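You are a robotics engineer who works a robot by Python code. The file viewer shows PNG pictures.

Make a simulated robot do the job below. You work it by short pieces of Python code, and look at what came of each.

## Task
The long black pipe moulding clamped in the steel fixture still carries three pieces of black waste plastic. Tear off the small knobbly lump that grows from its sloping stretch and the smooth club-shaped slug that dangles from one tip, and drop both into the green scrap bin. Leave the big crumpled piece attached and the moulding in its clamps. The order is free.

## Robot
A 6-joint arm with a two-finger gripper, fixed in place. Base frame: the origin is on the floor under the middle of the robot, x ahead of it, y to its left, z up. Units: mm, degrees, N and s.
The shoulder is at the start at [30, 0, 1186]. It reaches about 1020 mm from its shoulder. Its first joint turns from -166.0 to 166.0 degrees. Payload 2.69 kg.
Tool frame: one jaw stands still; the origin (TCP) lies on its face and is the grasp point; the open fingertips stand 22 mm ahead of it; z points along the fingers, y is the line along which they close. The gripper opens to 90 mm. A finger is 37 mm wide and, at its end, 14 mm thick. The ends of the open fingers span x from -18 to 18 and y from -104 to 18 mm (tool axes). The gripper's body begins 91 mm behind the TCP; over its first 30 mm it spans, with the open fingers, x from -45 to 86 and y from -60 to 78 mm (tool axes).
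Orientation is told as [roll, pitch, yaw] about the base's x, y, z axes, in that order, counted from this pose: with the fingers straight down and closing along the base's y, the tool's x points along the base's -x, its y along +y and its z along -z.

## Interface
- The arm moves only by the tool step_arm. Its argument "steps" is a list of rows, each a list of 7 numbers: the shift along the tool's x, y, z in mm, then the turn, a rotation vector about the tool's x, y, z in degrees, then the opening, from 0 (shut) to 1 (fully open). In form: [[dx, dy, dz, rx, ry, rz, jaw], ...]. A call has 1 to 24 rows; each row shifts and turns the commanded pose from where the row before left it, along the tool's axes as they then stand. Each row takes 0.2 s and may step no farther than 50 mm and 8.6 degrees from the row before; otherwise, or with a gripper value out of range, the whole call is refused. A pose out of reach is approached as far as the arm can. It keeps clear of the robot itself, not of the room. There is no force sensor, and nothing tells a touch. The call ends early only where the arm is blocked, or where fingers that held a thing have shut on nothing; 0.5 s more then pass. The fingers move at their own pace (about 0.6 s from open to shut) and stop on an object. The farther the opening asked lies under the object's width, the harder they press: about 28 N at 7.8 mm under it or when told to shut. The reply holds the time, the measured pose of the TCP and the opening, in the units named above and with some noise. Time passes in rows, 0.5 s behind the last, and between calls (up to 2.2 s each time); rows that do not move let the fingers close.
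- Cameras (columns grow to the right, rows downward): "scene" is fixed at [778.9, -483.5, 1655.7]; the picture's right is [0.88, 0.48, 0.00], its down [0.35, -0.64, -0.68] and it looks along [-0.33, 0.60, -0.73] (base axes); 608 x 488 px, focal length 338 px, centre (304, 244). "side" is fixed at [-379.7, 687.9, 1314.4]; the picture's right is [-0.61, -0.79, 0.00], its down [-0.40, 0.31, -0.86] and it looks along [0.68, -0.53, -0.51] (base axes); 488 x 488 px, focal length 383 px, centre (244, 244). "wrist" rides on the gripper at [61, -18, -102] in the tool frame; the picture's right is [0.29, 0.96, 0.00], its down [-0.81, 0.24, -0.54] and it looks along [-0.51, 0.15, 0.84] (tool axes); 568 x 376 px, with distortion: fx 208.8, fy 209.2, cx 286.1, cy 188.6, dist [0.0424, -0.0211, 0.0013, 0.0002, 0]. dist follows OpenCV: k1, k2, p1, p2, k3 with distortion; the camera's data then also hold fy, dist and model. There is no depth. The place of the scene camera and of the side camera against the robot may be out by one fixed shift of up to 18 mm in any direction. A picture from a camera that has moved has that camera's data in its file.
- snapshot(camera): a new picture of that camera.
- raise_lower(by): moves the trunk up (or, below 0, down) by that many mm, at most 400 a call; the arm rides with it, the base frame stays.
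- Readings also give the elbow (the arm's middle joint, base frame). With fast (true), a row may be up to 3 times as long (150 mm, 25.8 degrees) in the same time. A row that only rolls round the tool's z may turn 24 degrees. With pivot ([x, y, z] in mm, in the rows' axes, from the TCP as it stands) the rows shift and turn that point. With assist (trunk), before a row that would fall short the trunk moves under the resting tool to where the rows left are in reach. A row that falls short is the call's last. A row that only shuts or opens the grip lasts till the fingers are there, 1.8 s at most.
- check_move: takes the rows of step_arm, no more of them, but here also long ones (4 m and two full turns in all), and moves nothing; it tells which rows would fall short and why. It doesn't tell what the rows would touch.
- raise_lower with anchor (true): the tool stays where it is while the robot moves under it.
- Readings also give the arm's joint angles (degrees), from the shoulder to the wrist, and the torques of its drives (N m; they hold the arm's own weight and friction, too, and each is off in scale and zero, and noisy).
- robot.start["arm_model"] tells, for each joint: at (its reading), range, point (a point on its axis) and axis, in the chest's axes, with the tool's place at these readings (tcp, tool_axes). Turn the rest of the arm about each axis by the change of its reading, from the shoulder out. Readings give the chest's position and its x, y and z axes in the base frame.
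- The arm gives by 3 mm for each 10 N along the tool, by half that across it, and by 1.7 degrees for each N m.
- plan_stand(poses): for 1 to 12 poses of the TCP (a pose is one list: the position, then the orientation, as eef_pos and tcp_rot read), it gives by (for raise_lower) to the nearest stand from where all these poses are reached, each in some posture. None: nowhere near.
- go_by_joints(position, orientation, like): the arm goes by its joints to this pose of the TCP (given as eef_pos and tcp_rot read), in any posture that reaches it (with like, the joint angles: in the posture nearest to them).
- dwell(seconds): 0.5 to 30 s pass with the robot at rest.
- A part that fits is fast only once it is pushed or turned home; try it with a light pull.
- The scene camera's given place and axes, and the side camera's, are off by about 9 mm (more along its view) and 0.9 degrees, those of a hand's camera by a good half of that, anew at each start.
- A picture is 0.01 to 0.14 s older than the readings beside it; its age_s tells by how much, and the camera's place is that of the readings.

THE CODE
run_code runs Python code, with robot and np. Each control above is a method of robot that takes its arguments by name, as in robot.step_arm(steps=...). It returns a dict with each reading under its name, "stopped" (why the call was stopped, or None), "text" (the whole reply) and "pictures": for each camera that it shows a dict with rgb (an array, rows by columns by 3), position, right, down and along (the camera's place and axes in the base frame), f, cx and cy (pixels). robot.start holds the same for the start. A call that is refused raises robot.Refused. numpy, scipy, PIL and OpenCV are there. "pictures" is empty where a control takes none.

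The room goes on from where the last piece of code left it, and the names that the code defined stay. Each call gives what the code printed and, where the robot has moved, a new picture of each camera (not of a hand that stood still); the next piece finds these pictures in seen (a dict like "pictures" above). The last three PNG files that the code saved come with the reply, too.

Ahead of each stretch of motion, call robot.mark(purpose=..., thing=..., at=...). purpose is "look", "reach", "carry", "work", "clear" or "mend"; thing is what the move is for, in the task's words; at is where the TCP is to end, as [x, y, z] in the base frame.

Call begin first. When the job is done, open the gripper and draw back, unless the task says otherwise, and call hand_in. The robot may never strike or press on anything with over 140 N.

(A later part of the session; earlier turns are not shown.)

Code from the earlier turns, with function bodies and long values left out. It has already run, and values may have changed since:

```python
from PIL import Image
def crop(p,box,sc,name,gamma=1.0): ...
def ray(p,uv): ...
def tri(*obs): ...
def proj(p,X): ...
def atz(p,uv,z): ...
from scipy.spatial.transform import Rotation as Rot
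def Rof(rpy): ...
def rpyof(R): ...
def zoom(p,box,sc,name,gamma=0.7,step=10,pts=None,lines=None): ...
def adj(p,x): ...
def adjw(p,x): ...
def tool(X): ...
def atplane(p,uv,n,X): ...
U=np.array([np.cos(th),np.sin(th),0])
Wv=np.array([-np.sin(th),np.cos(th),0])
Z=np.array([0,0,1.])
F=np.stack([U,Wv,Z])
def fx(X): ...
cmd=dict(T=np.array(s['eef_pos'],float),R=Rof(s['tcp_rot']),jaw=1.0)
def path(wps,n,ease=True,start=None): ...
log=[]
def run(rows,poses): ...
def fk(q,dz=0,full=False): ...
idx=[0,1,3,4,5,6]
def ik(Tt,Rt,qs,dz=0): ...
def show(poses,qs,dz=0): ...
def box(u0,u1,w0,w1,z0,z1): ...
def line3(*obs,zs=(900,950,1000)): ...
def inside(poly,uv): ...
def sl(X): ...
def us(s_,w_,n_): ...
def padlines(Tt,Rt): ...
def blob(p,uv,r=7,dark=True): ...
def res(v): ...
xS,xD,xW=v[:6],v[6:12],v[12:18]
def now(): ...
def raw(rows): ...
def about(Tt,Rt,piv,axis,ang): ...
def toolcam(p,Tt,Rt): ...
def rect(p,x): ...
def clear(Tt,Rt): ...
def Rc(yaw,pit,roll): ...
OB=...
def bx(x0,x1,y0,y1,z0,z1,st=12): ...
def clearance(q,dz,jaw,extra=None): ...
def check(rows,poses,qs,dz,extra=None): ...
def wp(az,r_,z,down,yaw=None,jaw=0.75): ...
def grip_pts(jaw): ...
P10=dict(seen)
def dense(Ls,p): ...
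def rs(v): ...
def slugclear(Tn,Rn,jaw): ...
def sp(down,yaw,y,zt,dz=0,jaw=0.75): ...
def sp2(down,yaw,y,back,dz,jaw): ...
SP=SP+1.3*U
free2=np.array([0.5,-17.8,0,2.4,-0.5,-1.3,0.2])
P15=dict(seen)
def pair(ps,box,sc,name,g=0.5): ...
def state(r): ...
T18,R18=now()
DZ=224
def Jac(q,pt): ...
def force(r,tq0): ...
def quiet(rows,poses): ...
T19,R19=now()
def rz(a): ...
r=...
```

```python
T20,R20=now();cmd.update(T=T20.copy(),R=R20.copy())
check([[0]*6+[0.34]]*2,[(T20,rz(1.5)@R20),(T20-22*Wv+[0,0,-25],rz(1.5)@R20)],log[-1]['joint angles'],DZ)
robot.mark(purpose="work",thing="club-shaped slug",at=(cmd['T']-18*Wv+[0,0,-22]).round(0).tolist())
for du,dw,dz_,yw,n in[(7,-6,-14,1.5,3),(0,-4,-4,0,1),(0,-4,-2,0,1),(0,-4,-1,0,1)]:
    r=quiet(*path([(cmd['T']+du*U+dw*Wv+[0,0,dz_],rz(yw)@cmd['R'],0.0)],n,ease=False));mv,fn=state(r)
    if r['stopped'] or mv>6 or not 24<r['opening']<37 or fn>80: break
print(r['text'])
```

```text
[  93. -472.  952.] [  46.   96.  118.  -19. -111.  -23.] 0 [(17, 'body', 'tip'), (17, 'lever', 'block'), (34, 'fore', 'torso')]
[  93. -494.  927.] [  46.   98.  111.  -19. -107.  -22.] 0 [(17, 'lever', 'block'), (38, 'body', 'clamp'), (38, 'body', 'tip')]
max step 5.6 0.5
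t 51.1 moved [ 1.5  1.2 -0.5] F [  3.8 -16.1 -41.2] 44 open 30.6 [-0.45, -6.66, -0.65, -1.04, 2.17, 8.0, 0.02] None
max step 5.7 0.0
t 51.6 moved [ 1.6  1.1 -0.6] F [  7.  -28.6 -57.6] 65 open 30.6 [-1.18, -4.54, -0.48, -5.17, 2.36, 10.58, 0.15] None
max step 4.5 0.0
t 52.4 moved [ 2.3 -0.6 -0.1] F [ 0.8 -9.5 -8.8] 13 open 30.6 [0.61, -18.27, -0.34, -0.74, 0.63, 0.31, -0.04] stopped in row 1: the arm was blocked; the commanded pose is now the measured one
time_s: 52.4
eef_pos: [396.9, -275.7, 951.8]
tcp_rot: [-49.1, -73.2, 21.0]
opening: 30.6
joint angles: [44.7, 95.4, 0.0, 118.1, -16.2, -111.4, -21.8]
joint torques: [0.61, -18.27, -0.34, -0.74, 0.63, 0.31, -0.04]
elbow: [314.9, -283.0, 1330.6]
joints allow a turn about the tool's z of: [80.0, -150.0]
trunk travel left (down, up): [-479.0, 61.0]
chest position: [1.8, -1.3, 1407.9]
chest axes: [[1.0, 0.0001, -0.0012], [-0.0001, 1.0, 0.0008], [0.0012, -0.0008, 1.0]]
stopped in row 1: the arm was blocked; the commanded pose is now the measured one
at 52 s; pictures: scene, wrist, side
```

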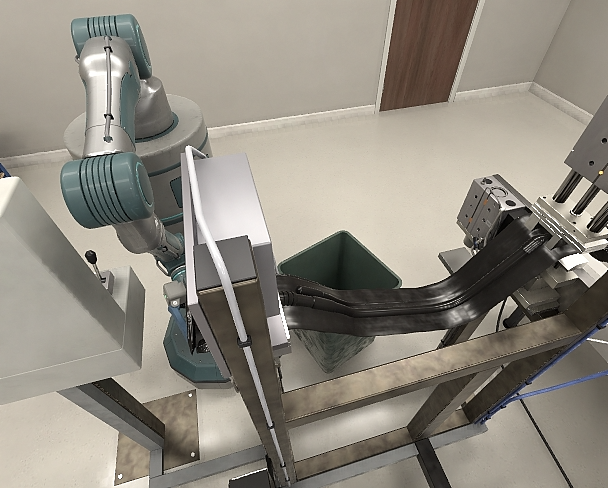

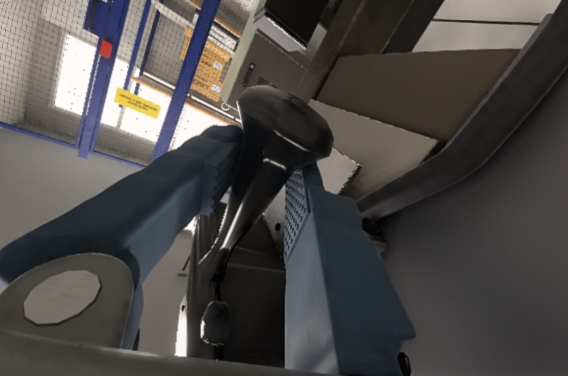

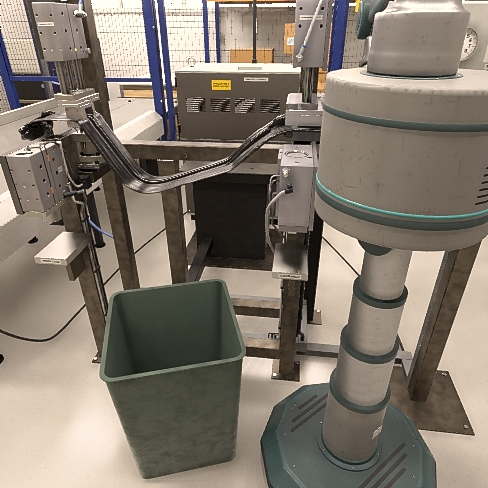

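```python
T21,R21=now();cmd.update(T=T21.copy(),R=R21.copy())
pv=np.array([16,0,0.]);PV=T21+R21@pv
def state(r):
    Tn,Rn=np.array(r['eef_pos']),Rof(r['tcp_rot']);f_=F@force(r,free2);d=Tn+Rn@pv-PV
    print('t',r['time_s'],'pivot moved',(F@d).round(1),'F',f_.round(1),round(float(np.linalg.norm(f_))),'open',r['opening'],'rot err',np.degrees(Rot.from_matrix(Rn.T@cmd['R']).as_rotvec()).round(1),r['joint torques'],r['stopped'])
    return np.linalg.norm(d),np.linalg.norm(f_)
Tn,Rn=about(T21,R21,PV,R21[:,2],-22)
check([[0]*6+[0.45]]*2,[(Tn,Rn),(Tn-16*U,Rn)],log[-1]['joint angles'],DZ)
robot.mark(purpose="work",thing="club-shaped slug",at=(Tn-14*U).round(0).tolist())
for du,ro,n in[(14,-8,2),(0,-7,1),(0,-7,1)]:
    Tn,Rn=about(cmd['T'],cmd['R'],cmd['T']+cmd['R']@pv,cmd['R'][:,2],ro)
    r=quiet(*path([(Tn-du*U,Rn,0.0)],n,ease=False));mv,fn=state(r)
    if r['stopped'] or mv>8 or not 22<r['opening']<44: break
print(r['text'])
```

```text
[  99. -472.  949.] [  43.   96.  117.  -15. -111.  -43.] 0 [(13, 'lever', 'block'), (19, 'body', 'tip'), (28, 'body', 'block')]
[  83. -472.  949.] [  47.   96.  117.  -19. -111.  -45.] 0 [(25, 'body', 'tip'), (29, 'lever', 'block'), (32, 'fore', 'torso')]
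max step 6.0 4.0
t 53.2 pivot moved [-1.   0.9 -0.1] F [-25.1  -6.8  -9.7] 28 open 32.6 rot err [ 0.7  0.3 -3.3] [12.06, -16.42, -0.88, 0.06, 13.09, -0.42, -2.35] None
max step 2.0 7.0
t 53.8 pivot moved [ 0.8  1.  -0.1] F [-25.6  -6.1 -10.1] 28 open 36.5 rot err [ 0.5  0.3 -4.2] [12.2, -16.12, -0.4, 0.82, 13.59, 0.44, -3.3] None
max step 2.0 7.0
t 54.4 pivot moved [0.6 0.4 0.2] F [-27.   -9.4 -12.3] 31 open 41.4 rot err [ 0.2  0.7 -5.3] [12.92, -16.33, -0.28, -0.52, 14.95, 0.27, -4.03] None
time_s: 54.4
eef_pos: [398.7, -271.0, 950.4]
tcp_rot: [-69.5, -58.9, 43.5]
opening: 41.4
joint angles: [45.8, 95.8, 0.0, 117.6, -18.2, -111.6, -39.2]
joint torques: [12.92, -16.33, -0.28, -0.52, 14.95, 0.27, -4.03]
elbow: [309.4, -287.7, 1331.0]
joints allow a turn about the tool's z of: [110.0, -120.0]
trunk travel left (down, up): [-479.0, 61.0]
chest position: [5.2, 2.9, 1409.8]
chest axes: [[1.0, 0.0002, -0.0044], [-0.0002, 1.0, -0.0025], [0.0044, 0.0025, 1.0]]
at 54 s; pictures: scene, wrist, side
```

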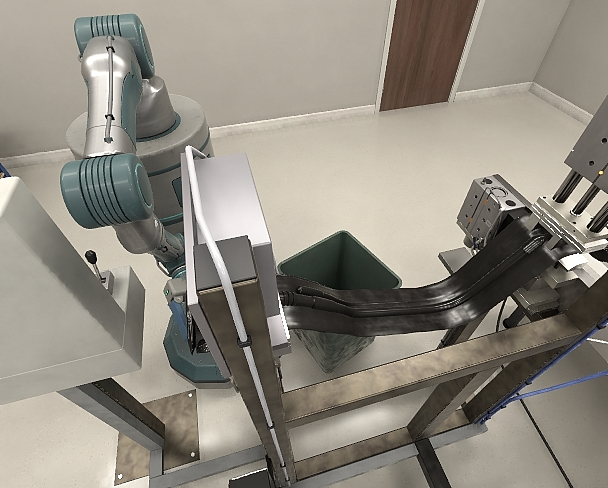

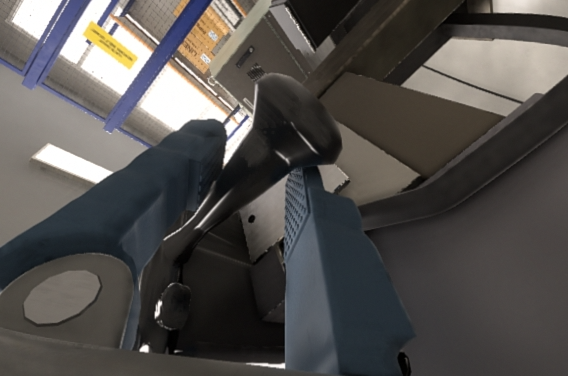

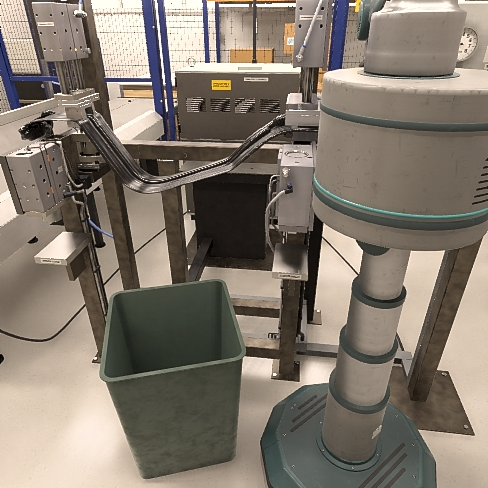

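```python
Tn,Rn=about(cmd['T'],cmd['R'],cmd['T']+cmd['R']@pv,cmd['R'][:,2],36)
Tn=Tn+14*U;axp=F.T@np.array([76,-483,940.])
Tn,Rn=about(Tn,Rn,axp,Z,3.5)
T_,R_=about(Tn,Rn,axp,Z,4.5)
check([[0]*6+[0.35]]*2,[(Tn,Rn),(T_+6*U,R_)],log[-1]['joint angles'],DZ);print(rpyof(Rn))
robot.mark(purpose="work",thing="club-shaped slug",at=(T_+6*U).round(0).tolist())
r=quiet(*path([(Tn,Rn,0.0)],5,ease=False));mv,fn=state(r)
for yw,du in[(2.5,3),(2,3)]:
    if r['stopped'] or mv>8 or not 20<r['opening']<40: break
    Tn,Rn=about(cmd['T'],cmd['R'],axp,Z,yw)
    r=quiet(*path([(Tn+du*U,Rn,0.0)],1,ease=False));mv,fn=state(r)
print(r['text'])
```

```text
[  90. -474.  952.] [  49.   95.  117.  -24. -109.  -12.] 0 [(17, 'body', 'tip'), (24, 'elbow', 'panel'), (28, 'lever', 'block')]
[  95. -473.  952.] [  52.   95.  117.  -31. -106.  -15.] 0 [(2, 'elbow', 'panel'), (12, 'upper', 'panel'), (17, 'body', 'tip')]
[  5.91919548 -79.03231679 -31.86109021]
max step 1.2 7.1
t 55.7 pivot moved [0.1 0.8 1.2] F [-4.8 -8.9 -8.4] 13 open 30.4 rot err [0.2 0.2 1.4] [3.27, -18.25, -1.12, -0.76, 3.2, -0.17, 0.58] None
max step 2.7 2.5
t 56.1 pivot moved [0.4 1.  1.2] F [ 1.2 -8.  -7. ] 11 open 30.4 rot err [-1.1  0.1  0.7] [0.65, -18.5, -0.77, -0.3, -0.31, 0.13, 0.45] None
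max step 2.7 2.0
t 56.6 pivot moved [0.6 1.  1.2] F [ 5.  -6.8 -6.2] 10 open 30.4 rot err [-1.   0.1  0.9] [-1.19, -18.2, -0.84, 0.36, -1.86, 0.31, 0.54] None
time_s: 56.6
eef_pos: [395.1, -277.4, 953.4]
tcp_rot: [0.4, -79.2, -22.8]
opening: 30.4
joint angles: [51.2, 94.6, 0.0, 117.0, -29.6, -107.1, -15.3]
joint torques: [-1.19, -18.2, -0.84, 0.36, -1.86, 0.31, 0.54]
elbow: [276.6, -312.4, 1339.0]
joints allow a turn about the tool's z of: [90.0, -150.0]
trunk travel left (down, up): [-479.0, 61.0]
chest position: [1.1, -3.5, 1409.3]
chest axes: [[1.0, -0.0002, -0.0004], [0.0002, 1.0, 0.0015], [0.0004, -0.0015, 1.0]]
at 57 s; pictures: scene, wrist, side
```

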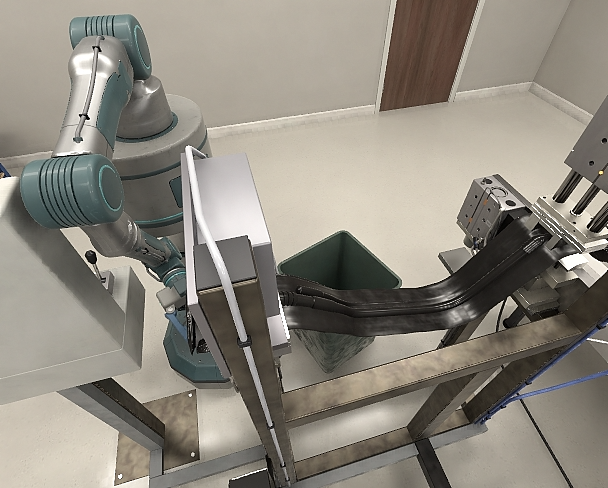

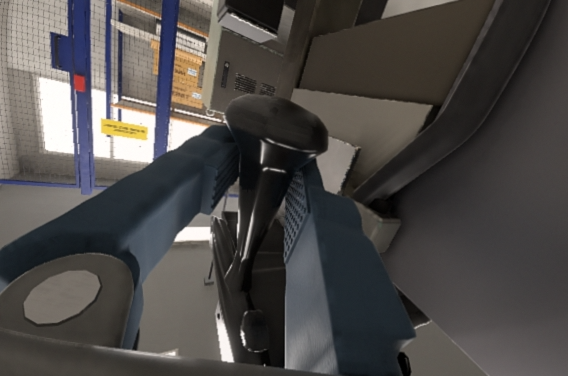

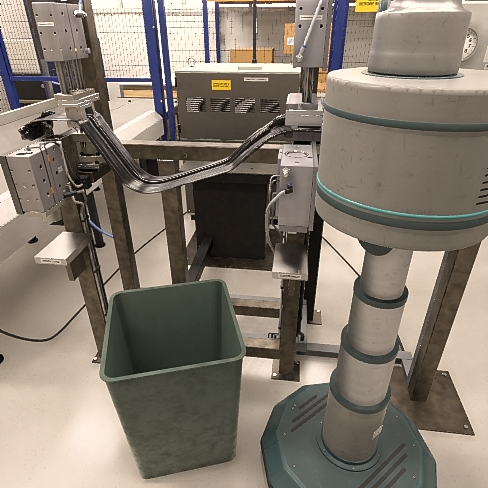

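```python
Tn,Rn=about(cmd['T'],cmd['R'],axp,Z,-5.5)
Kf=np.array([[2.66,0.47],[1.15,2.95]])
check([[0]*6+[0.35]]*2,[(Tn-3*U,Rn),(Tn-3*U-35*Wv+[0,0,-14],Rn)],log[-1]['joint angles'],DZ)
robot.mark(purpose="work",thing="club-shaped slug",at=(Tn-3*U-26*Wv+[0,0,-11]).round(0).tolist())
r=log[-1]
for k,(ff,fd) in enumerate([(42,47),(58,54),(70,59),(80,62)]):
    f_=F@force(r,free2);d=np.linalg.solve(Kf,[ff+f_[1],fd+f_[2]]);du=np.clip((2-f_[0])/2.0,-3,3)
    if k: d=np.clip(d,-3,7)
    if k: Tn,Rn=cmd['T'],cmd['R']
    print('step',d.round(1),round(du,1))
    r=quiet(*path([(Tn+du*U-d[0]*Wv+[0,0,-d[1]],Rn,0.0)],1 if k else 4,ease=False));mv,fn=state(r)
    if r['stopped'] or mv>7 or not 24<r['opening']<37 or fn>98: break
print(r['text'])
```

```text
[  93. -475.  952.] [  47.   95.  117.  -21. -110.  -10.] 0 [(17, 'body', 'tip'), (22, 'lever', 'block'), (32, 'lever', 'tip')]
[  93. -510.  938.] [  47.   95.  112.  -20. -104.   -8.] 0 [(21, 'lever', 'block'), (25, 'body', 'tip'), (25, 'lever', 'clamp')]
step [11.6  9.3] -1.5
max step 4.1 1.4
t 57.8 pivot moved [ 1.6 -3.5  0.5] F [  2.2 -29.6 -37.8] 48 open 28.7 rot err [-1.   0.5  1.9] [1.47, -14.29, -0.47, -6.89, 2.86, 5.74, 1.39] None
step [7.  1.4] -0.1
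max step 7.1 0.0
t 58.3 pivot moved [ 2.8 -3.4 -0.8] F [  2.7 -43.3 -47.2] 64 open 28.7 rot err [-1.3  0.2  2. ] [2.12, -15.71, -0.55, -12.2, 3.76, 6.13, 1.38] None
step [7.  0.1] -0.4
max step 7.0 0.0
t 58.9 pivot moved [  5.  -10.2  -2.6] F [ -4.8 -36.3 -37.1] 52 open 29.0 rot err [-1.6 -0.1  2.1] [5.34, -17.05, -0.62, -9.86, 5.52, 4.29, 1.17] None
time_s: 58.9
eef_pos: [406.1, -282.4, 949.6]
tcp_rot: [-6.2, -78.9, -22.1]
opening: 29.0
joint angles: [45.6, 94.6, 0.0, 115.5, -17.7, -107.5, -10.0]
joint torques: [5.34, -17.05, -0.62, -9.86, 5.52, 4.29, 1.17]
elbow: [313.5, -285.2, 1337.9]
joints allow a turn about the tool's z of: [80.0, -160.0]
trunk travel left (down, up): [-479.0, 61.0]
chest position: [-3.6, 7.3, 1410.0]
chest axes: [[1.0, 0.0006, 0.0029], [-0.0005, 1.0, -0.0051], [-0.0029, 0.0051, 1.0]]
at 59 s; pictures: scene, wrist, side
```

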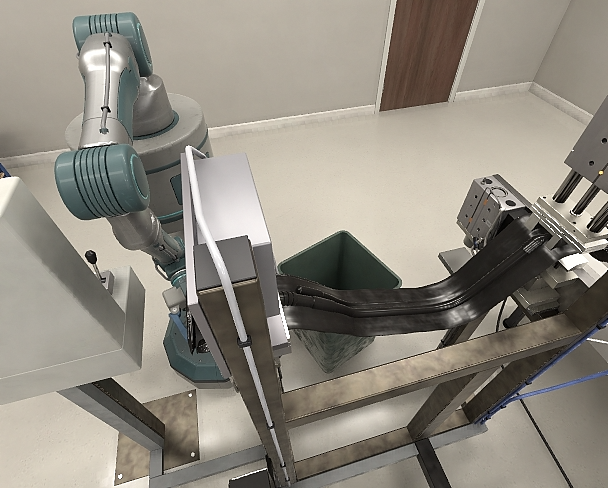

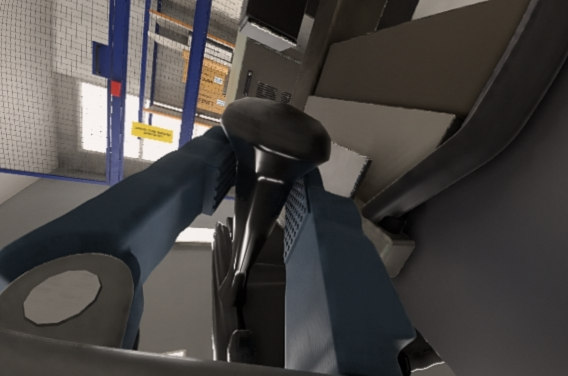

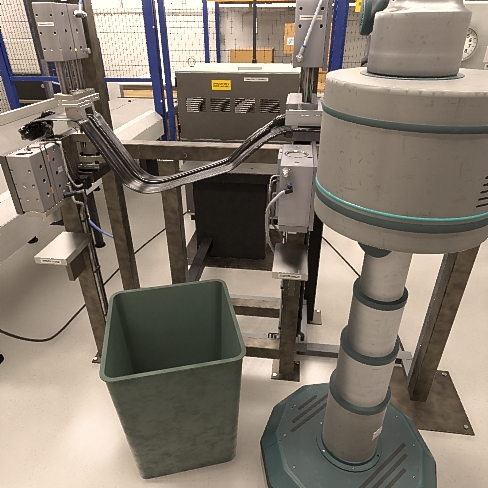

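```python
P22=dict(seen);W22=adjw(P22['wrist'],xW);T22,R22=now()
def pair(ps,box,sc,name,g=0.5):
    ims=[]
    for p in ps:
        zoom(p,box,sc,name,g);ims.append(np.array(Image.open(name)))
    Image.fromarray(np.hstack(ims)).save(name)
pair([P10['scene'],P15['scene'],P22['scene']],(175,295,220,365),10,'a.png',0.7)
zoom(W22,(170,70,360,376),4,'b.png',0.42,step=20,lines=[SP[i*36:(i+1)*36] for i in(2,4,8)])
zoom(W22,(0,0,568,376),2,'c.png',0.5,step=50)
print(clearance(np.array(log[-1]['joint angles']),DZ,0.33))
```

```text
[(15, 'lever', 'block'), (18, 'body', 'tip'), (30, 'lever', 'tip')]
at 59 s; pictures: a.png, b.png, c.png
```

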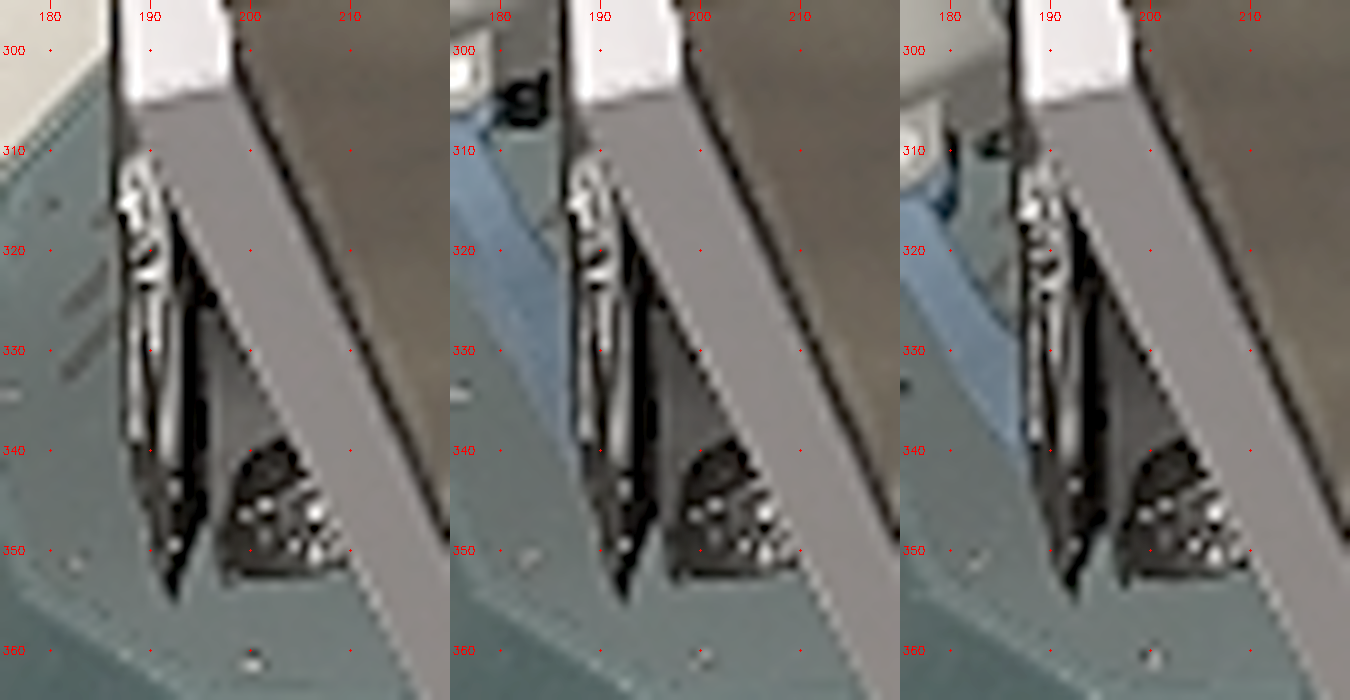

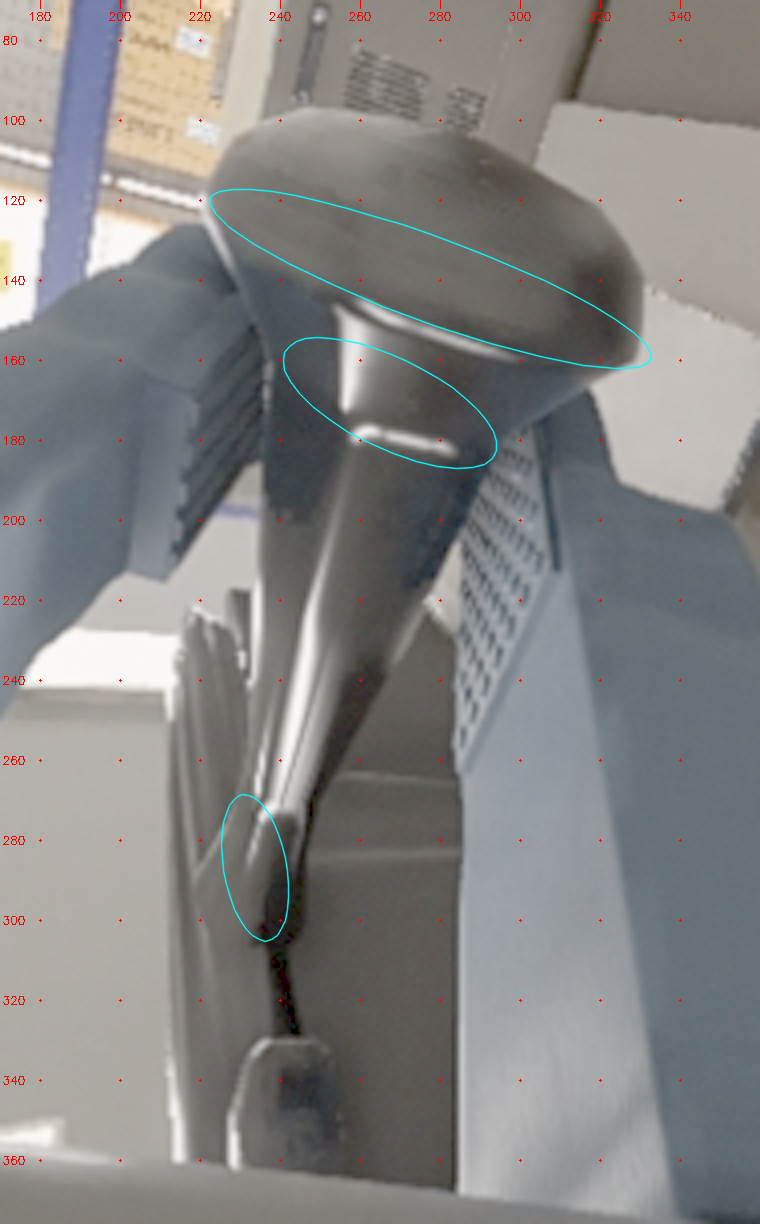

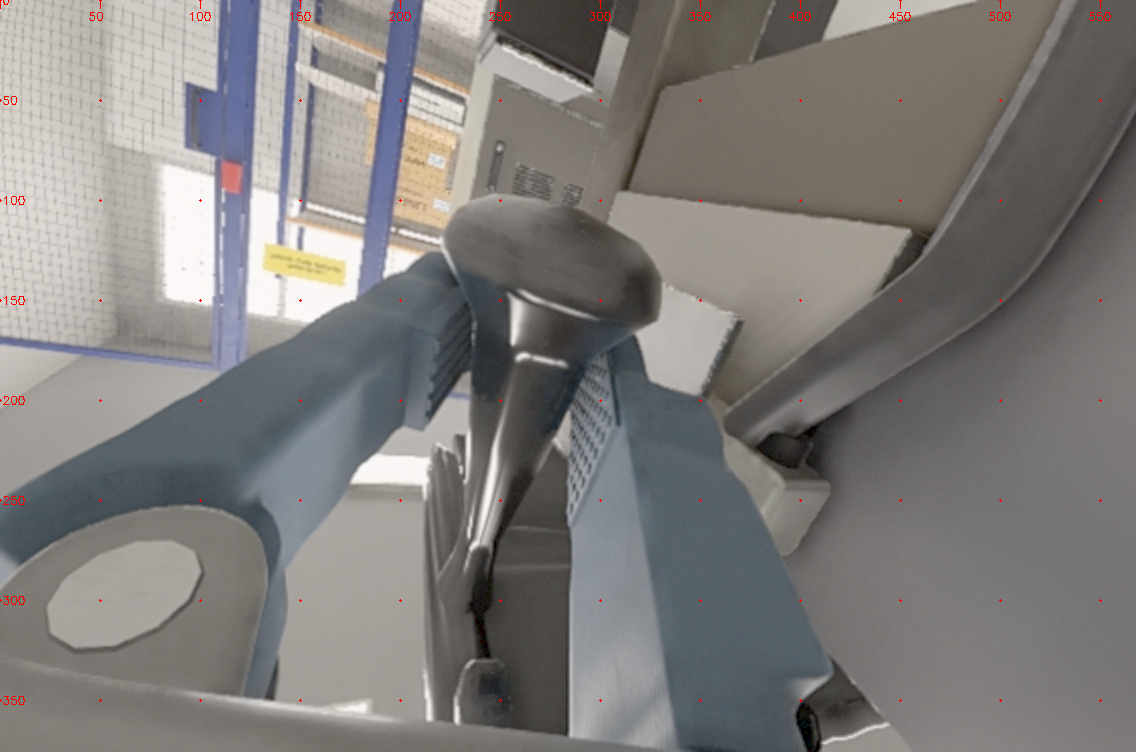

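```python
PV=T22+R22@pv
robot.mark(purpose="work",thing="club-shaped slug",at=(cmd['T']+[0,0,-17]).round(0).tolist())
r=quiet(*path([(cmd['T']+3*U+2*Wv+[0,0,-7],rz(1.5)@cmd['R']@rz(-1.5),0.0)],2,ease=False));mv,fn=state(r)
def okay(): return not(r['stopped'] or mv>7 or not 24<r['opening']<38)
if okay():
    r=robot.dwell(seconds=1.5);log.append(r);mv,fn=state(r)
if okay():
    f_=F@force(r,free2);d=float(np.clip((92+f_[2])/2.95,8,13));print('tug',d)
    r=quiet(*path([(cmd['T']-1*Wv+[0,0,-d],cmd['R'],0.0)],1,ease=False));mv,fn=state(r)
print(r['text'])
```

```text
max step 3.9 1.2
t 59.9 pivot moved [ 1.  -4.5 -0.1] F [  0.5 -12.4 -11.2] 17 open 26.7 rot err [-2.4 -0.8  0.8] [1.07, -18.07, -0.45, -2.07, 0.85, -0.02, 0.22] stopped in row 2: the arm was blocked; the commanded pose is now the measured one
time_s: 59.9
eef_pos: [410.2, -284.9, 949.5]
tcp_rot: [-7.8, -78.2, -19.8]
opening: 26.7
joint angles: [45.5, 94.2, 0.0, 116.5, -18.3, -107.7, -11.0]
joint torques: [1.07, -18.07, -0.45, -2.07, 0.85, -0.02, 0.22]
elbow: [312.5, -285.5, 1342.2]
joints allow a turn about the tool's z of: [80.0, -160.0]
trunk travel left (down, up): [-479.0, 61.0]
chest position: [1.5, -2.1, 1408.3]
chest axes: [[1.0, -0.0006, -0.0017], [0.0006, 1.0, 0.0009], [0.0017, -0.0009, 1.0]]
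stopped in row 2: the arm was blocked; the commanded pose is now the measured one
at 60 s; pictures: scene, wrist, side
```

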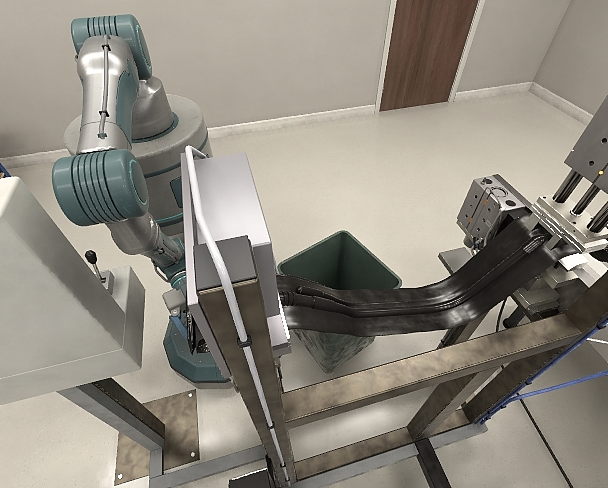

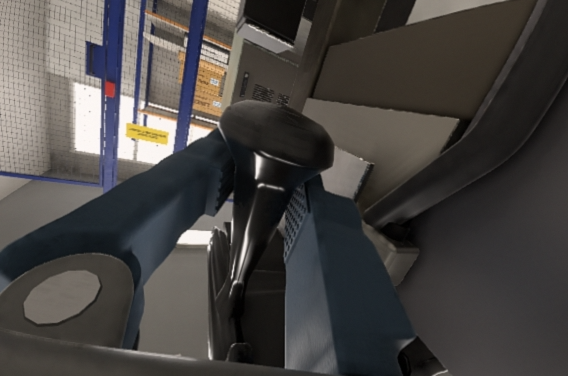

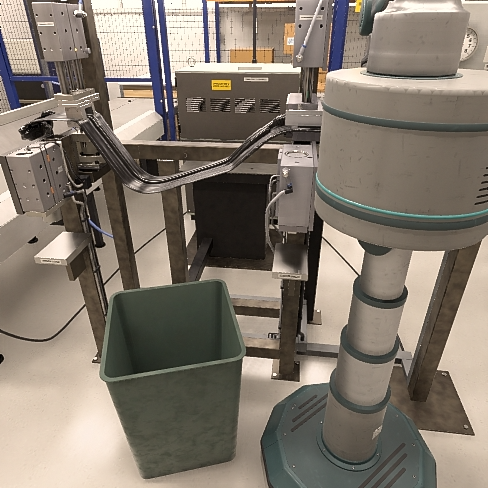

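```python
T23,R23=now();cmd.update(T=T23.copy(),R=R23.copy());PV=T23+R23@pv
check([[0]*6+[0.32]]*2,[(T23,R23),(T23+[0,0,-35],R23)],log[-1]['joint angles'],DZ)
robot.mark(purpose="work",thing="club-shaped slug",at=(cmd['T']+[0,0,-27]).round(0).tolist())
r=quiet(*path([(cmd['T']+[0,0,-12],cmd['R'],0.0)],2,ease=False));mv,fn=state(r)
def okay(): return not(r['stopped'] or mv>7 or not 22<r['opening']<38)
if okay():
    r=robot.dwell(seconds=1.5);log.append(r);mv,fn=state(r)
if okay():
    f_=F@force(r,free2);d=float(np.clip((92+f_[2])/2.95,8,15));print('tug',d)
    r=quiet(*path([(cmd['T']+[0,0,-d],cmd['R'],0.0)],1,ease=False));mv,fn=state(r)
print(r['text'])
```

```text
[  97. -490.  950.] [  45.   94.  116.  -18. -107.  -11.] 0 [(13, 'lever', 'block'), (16, 'body', 'tip'), (29, 'lever', 'clamp')]
[  97. -490.  914.] [  45.   99.  110.  -18. -106.  -10.] 0 [(13, 'lever', 'block'), (36, 'fore', 'tip'), (42, 'body', 'clamp')]
max step 6.0 0.0
t 60.6 pivot moved [-0.1 -0.2 -0.2] F [  0.2  -8.6 -39.1] 40 open 26.7 rot err [-0.3  0.2  0.3] [0.93, -3.7, -0.46, 2.23, 2.7, 7.97, 0.4] None
t 62.1 pivot moved [-0.1 -0.3 -0.3] F [  0.2 -10.6 -39.5] 41 open 26.7 rot err [-0.3  0.3  0.5] [1.4, -4.25, -0.69, 1.18, 1.45, 7.63, 0.04] None
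tug 15.0
max step 15.0 0.0
t 62.9 pivot moved [-0.1 -0.6 -0.3] F [  0.6 -12.  -10.5] 16 open 26.7 rot err [-0.7 -0.3  0.6] [1.03, -18.36, -0.41, -1.81, 0.53, 0.18, 0.29] stopped in row 1: the arm was blocked; the commanded pose is now the measured one
time_s: 62.9
eef_pos: [410.7, -285.3, 949.2]
tcp_rot: [-10.9, -77.8, -17.3]
opening: 26.7
joint angles: [44.8, 94.0, 0.0, 116.7, -16.6, -107.7, -10.9]
joint torques: [1.03, -18.36, -0.41, -1.81, 0.53, 0.18, 0.29]
elbow: [314.4, -286.2, 1340.1]
joints allow a turn about the tool's z of: [80.0, -160.0]
trunk travel left (down, up): [-479.0, 61.0]
chest position: [2.7, -2.0, 1409.3]
chest axes: [[1.0, -0.0002, -0.0018], [0.0002, 1.0, 0.0011], [0.0018, -0.0011, 1.0]]
stopped in row 1: the arm was blocked; the commanded pose is now the measured one
at 63 s; pictures: scene, wrist, side
```

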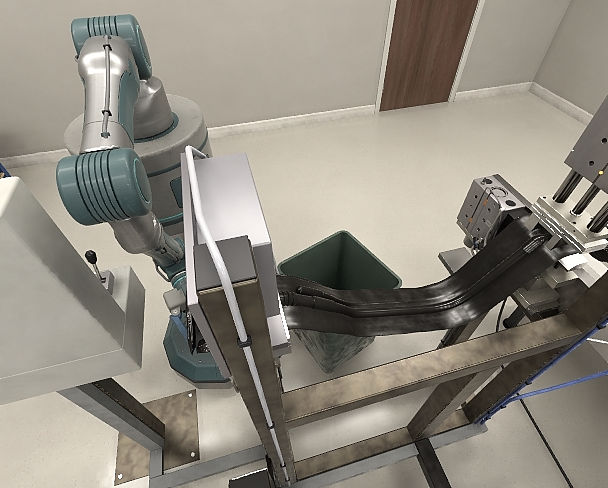

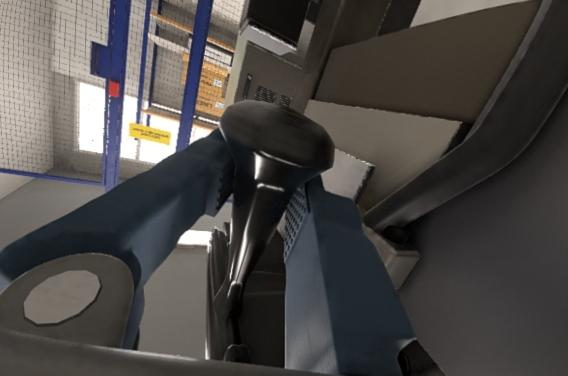

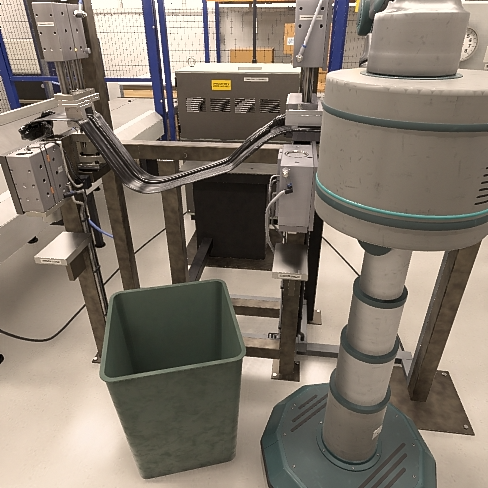

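```python
T24,R24=now();cmd.update(T=T24.copy(),R=R24.copy());PV=T24+R24@pv
Tn,Rn=about(T24,R24,axp,Z,3.5)
Tn=Tn+11*U+4*Wv+[0,0,16]
check([[0]*6+[0.32]]*2,[(T24,Rn),(Tn+[0,0,-3],Rn)],log[-1]['joint angles'],DZ)
robot.mark(purpose="work",thing="club-shaped slug",at=Tn.round(0).tolist())
r=quiet(*path([(Tn,Rn,0.0)],4,ease=False));mv,fn=state(r)
print(r['text'])
```

```text
[  97. -491.  949.] [  48.   94.  116.  -23. -105.  -14.] 0 [(16, 'body', 'tip'), (22, 'lever', 'block'), (30, 'lever', 'tip')]
[ 109. -485.  962.] [  45.   92.  118.  -21. -107.  -13.] 0 [(2, 'body', 'tip'), (14, 'lever', 'block'), (19, 'lever', 'tip')]
max step 5.1 0.9
t 64.2 pivot moved [10.9  3.6 13.4] F [1.3 0.3 3.2] 4 open 26.3 rot err [ 0.8  0.2 -0.2] [-0.33, -19.49, -0.7, 2.6, -0.48, -1.53, 0.07] None
time_s: 64.2
eef_pos: [416.0, -275.0, 962.6]
tcp_rot: [-9.4, -78.0, -14.5]
opening: 26.3
joint angles: [46.1, 92.2, 0.0, 118.4, -22.4, -106.8, -13.5]
joint torques: [-0.33, -19.49, -0.7, 2.6, -0.48, -1.53, 0.07]
elbow: [308.6, -291.8, 1355.6]
joints allow a turn about the tool's z of: [80.0, -150.0]
trunk travel left (down, up): [-479.0, 61.0]
chest position: [4.3, -3.0, 1408.3]
chest axes: [[1.0, 0.0001, -0.0022], [-0.0001, 1.0, 0.0021], [0.0022, -0.0021, 1.0]]
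at 64 s; pictures: scene, wrist, side
```

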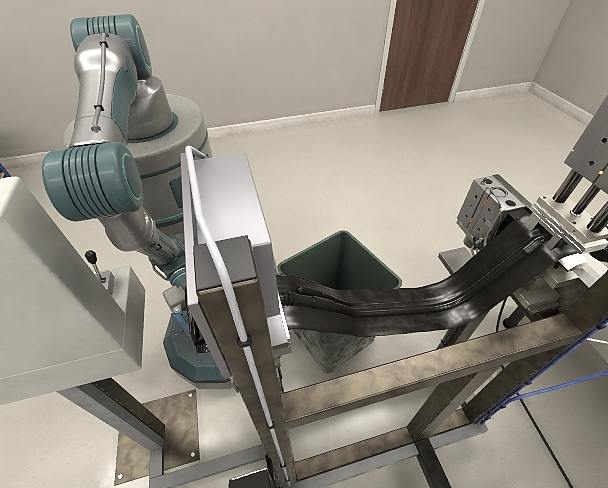

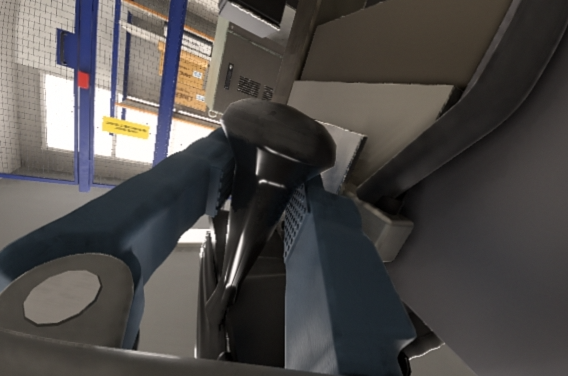

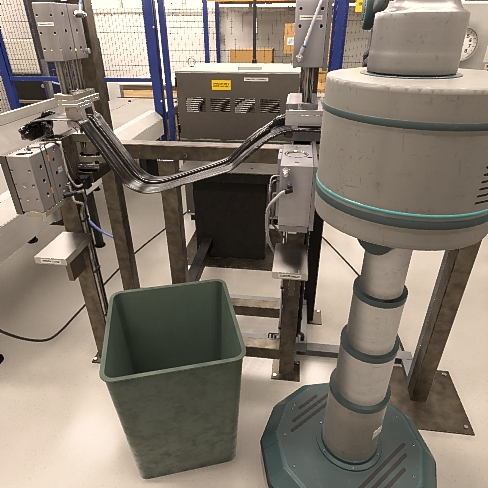

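```python
P25=dict(seen);W25=adjw(P25['wrist'],xW);T25,R25=now()
pair([P22['scene'],P25['scene']],(165,270,225,365),10,'a.png',0.7)
pair([W22,W25],(170,80,350,376),4,'b.png',0.4)
zoom(W25,(180,200,300,376),7,'c.png',0.33)
```

```text
at 64 s; pictures: a.png, b.png, c.png
```

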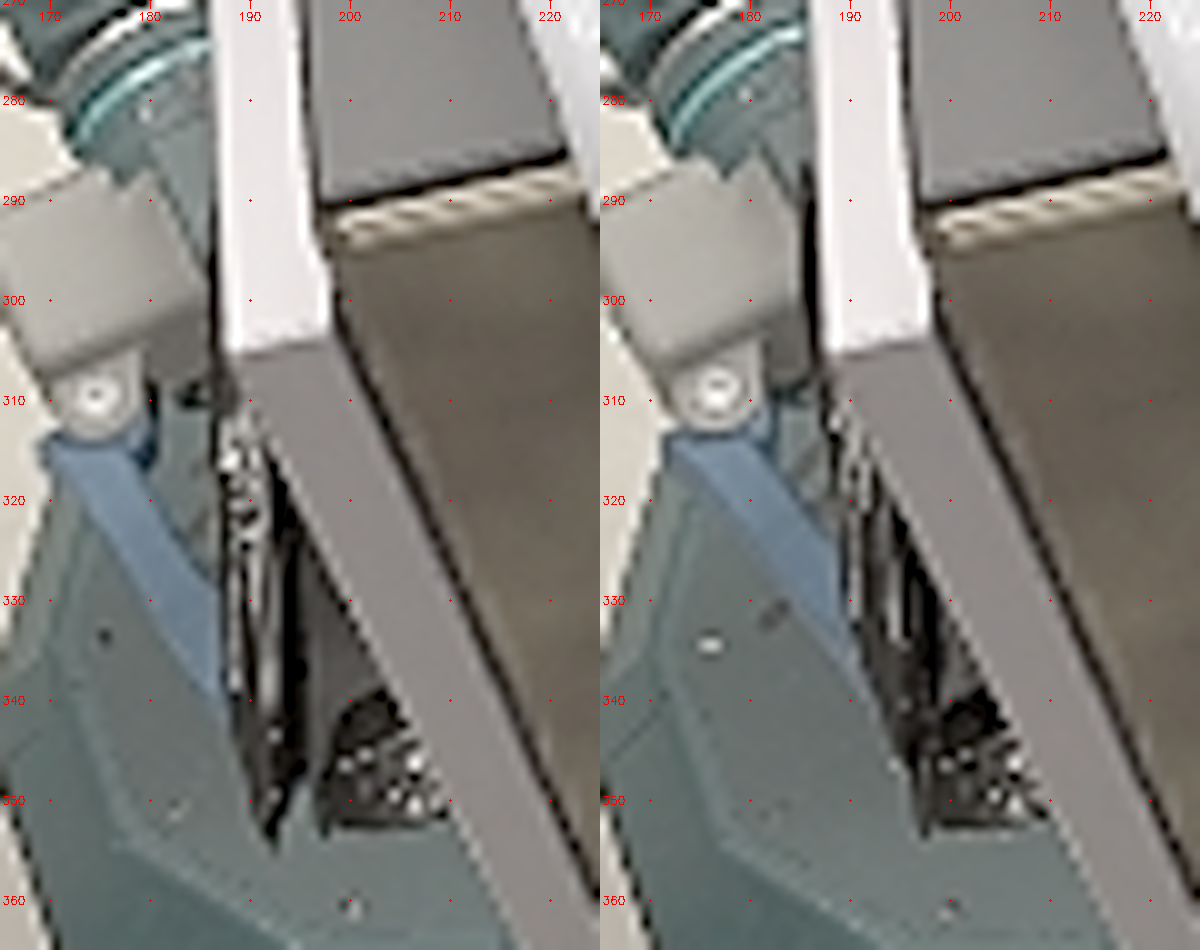

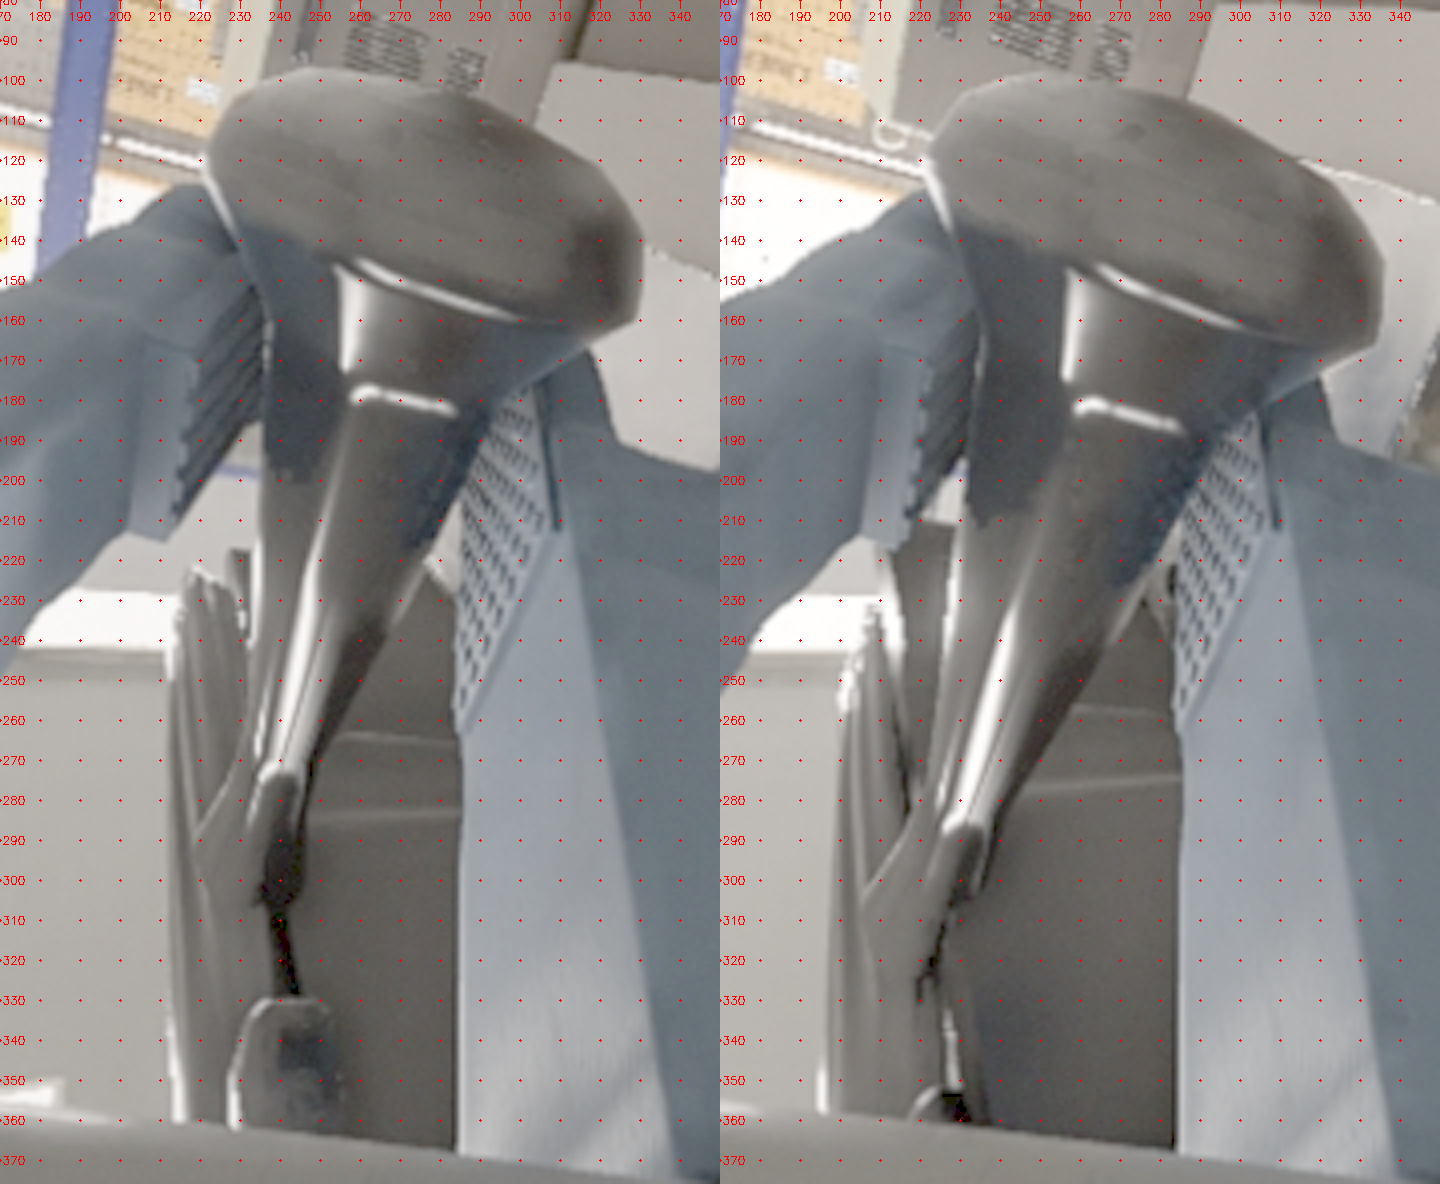

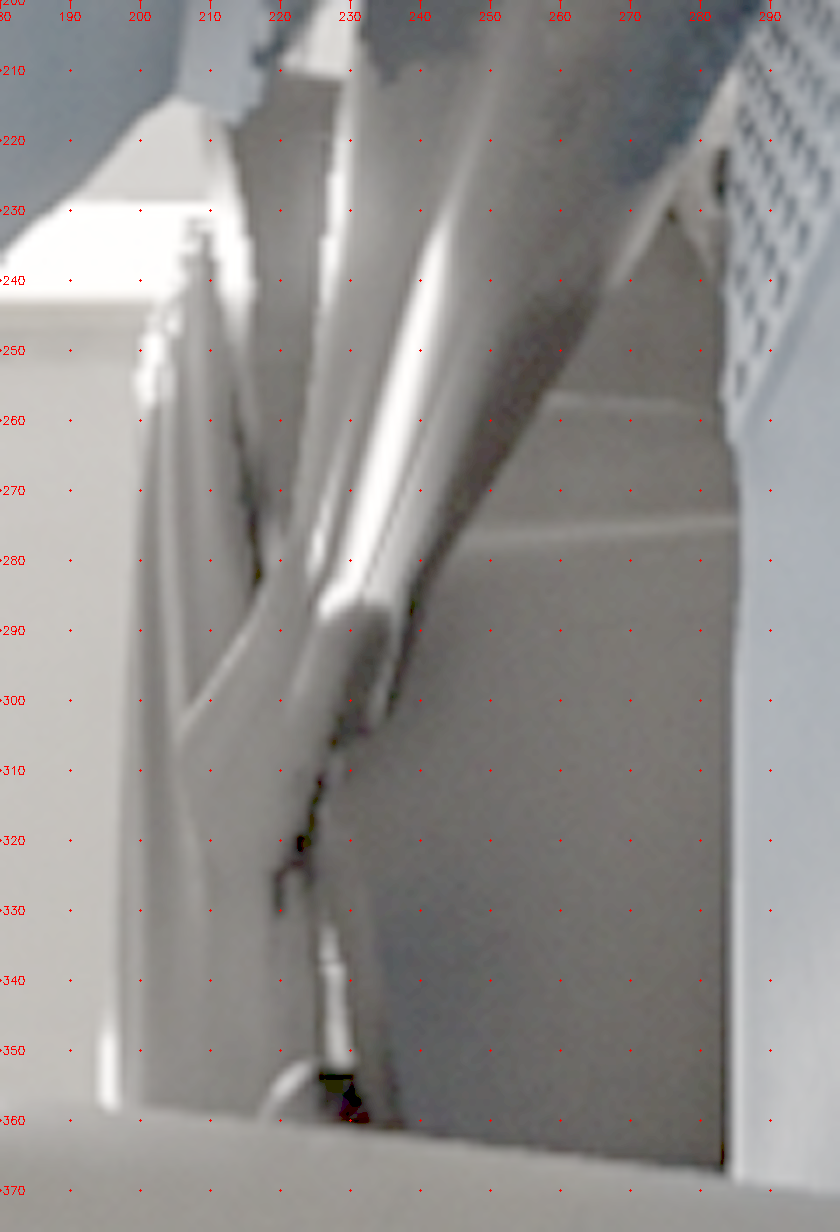

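```python
cmd.update(T=T25.copy(),R=R25.copy())
OB['tip']=(78,150,-582,-403,1030,1062);OB['post']=(140,235,-680,-590,0,1480);OB['hose2']=(135,170,-500,-415,780,1000)
OB['panel']=(-500,-92,-490,-394,960,1365)
rim=np.array([[u_,w_,z_] for w_ in np.linspace(-582,-400,12) for u_ in(60,82) for z_ in(1028,1062)],float)@F
home=np.r_[rim,SP[::9]]
held=(home-T24)@R24
print(proj(W25,T25+R25@(R24.T@(F.T@np.array([75,-579,1045.])-T24))),'seen at (208,231)')
c0=np.array([15,-15,-12.]);best=None
for a in np.arange(-8,8.1,0.5):
    h=Rot.from_euler('z',a,degrees=True).apply(R24.T@(F.T@np.array([75,-579,1045.])-T24)-c0)+c0;e=np.linalg.norm(proj(W25,T25+R25@h)[0]-(208,231))
    if best is None or e<best[0]:best=(e,a)
print(best);held=Rot.from_euler('z',best[1],degrees=True).apply(held-c0)+c0
print(held.min(0).round(),held.max(0).round())
from scipy.spatial import ConvexHull
gpts=grip_pts(0.3);gp=np.vstack([p[::max(1,len(p)//25)] for p in gpts.values()]+[p[ConvexHull(p).vertices] for p in gpts.values()]+[held])
LO=np.array([b[::2] for b in OB.values()],float);HI=np.array([b[1::2] for b in OB.values()],float)
def rod(a,t):
    Kx=np.array([[0,-a[2],a[1]],[a[2],0,-a[0]],[-a[1],a[0],0]]);return np.eye(3)+np.sin(t)*Kx+(1-np.cos(t))*Kx@Kx
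tt=np.linspace(0,1,8)[:,None];ang=np.linspace(0,6.28,16)
def cl(q6):
    q=np.zeros(7);q[idx]=q6;a,b,pts=fk(q,DZ,True)
    e=np.cross(pts[3]-pts[1],pts[5]-pts[1]);e/=np.linalg.norm(e);p1=np.cross(e,Z)
    ring=np.cos(ang)[:,None]*p1+np.sin(ang)[:,None]*Z
    groups=[(gp@b.T+a,0,1),(np.r_[pts[3]*(1-tt)+pts[4]*tt,pts[4]*(1-tt)+pts[5]*tt],47,1),(np.r_[pts[3]+60*ring+62*e,pts[3]+60*ring-62*e],0,0)]
    o=[]
    for p,r_,tor in groups:
        pf=(p@F.T)[:,None];d=np.maximum(LO-pf,pf-HI);sd=np.linalg.norm(np.maximum(d,0),axis=2)+np.minimum(d.max(2),0)
        o.append(sd.min(0)-r_)
        if tor:o.append([np.hypot(np.maximum(np.hypot(p[:,0],p[:,1])-172,0),np.maximum(np.maximum(p[:,2]-1016-DZ,770+DZ-p[:,2]),0)).min()-r_])
    return np.concatenate(o)
qn=np.array(log[-1]['joint angles'])
TA=T25-32*U+[0,0,-3];RA=rz(-6.5)@R25
qA=ik(TA,RA,qn,DZ)[0];print(clearance(qA,DZ,0.3,held))
def wpr(az,r_,z,down,roll):
    a,b,_=wp(az,r_,z,down);return a,b@rz(-roll)
RB=Rc(35,-25,0)@rz(-10);cm=np.array([-30,-22,-15.]);TB=np.array([471,322,0])-RB@cm;TB[2]=690
seq=[(TA,RA),wp(-47,240,1070,48,-42)[:2],wpr(-47,255,1170,74,5),wpr(-45,280,1290,82,50),wpr(-25,296,1330,83,80),wpr(5,300,1325,78,50),wpr(27,360,1170,70,20),(TB,RB)]
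qs=[];q=qA
for a,b in seq: q,e=ik(a,b,q,DZ);qs.append(q[idx]);print(q[idx].round(),round(e),clearance(q,DZ,0.3,held))
qs=np.array(qs)
```

```text
[[211.47179739 234.48562441]] seen at (208,231)
(np.float64(1.831883203880645), np.float64(2.0))
[-124.  -73. -119.] [47.  8. 64.]
[(9, 'body', 'tip'), (17, 'held', 'tip'), (20, 'lever', 'tip')]
[  48.   93.  118.  -17. -108.  -11.] 0 [(9, 'body', 'tip'), (17, 'held', 'tip'), (20, 'lever', 'tip')]
[ 47.  85. 128.  -3. -75.  -3.] 0 [(36, 'lever', 'block'), (39, 'body', 'tip'), (44, 'elbow', 'panel')]
[ 47.  69. 139.   0. -44.  -5.] 0 [(43, 'held', 'ledge'), (44, 'cam', 'torso'), (49, 'body', 'tip')]
[ 45.  46. 146.   0. -20. -50.] 0 [(0, 'held', 'tip'), (46, 'held', 'hose2'), (47, 'held', 'clamp')]
[ 25.  38. 146.   1. -11. -80.] 0 [(18, 'body', 'hose'), (27, 'held', 'clamp'), (27, 'held', 'm1')]
[ -5.  39. 145.   1. -16. -50.] 0 [(67, 'fix', 'block'), (68, 'held', 'block'), (71, 'fix', 'fit')]
[-27.  65. 125.   0. -30. -20.] 0 [(31, 'cam', 'fit'), (67, 'cam', 'block'), (93, 'body', 'fit')]
[-39. 103.  77.   4. -25. -10.] 0 [(111, 'wrist', 'fit'), (113, 'cam', 'fit'), (131, 'fore', 'fit')]
at 64 s; pictures: none, as the robot has not moved
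```

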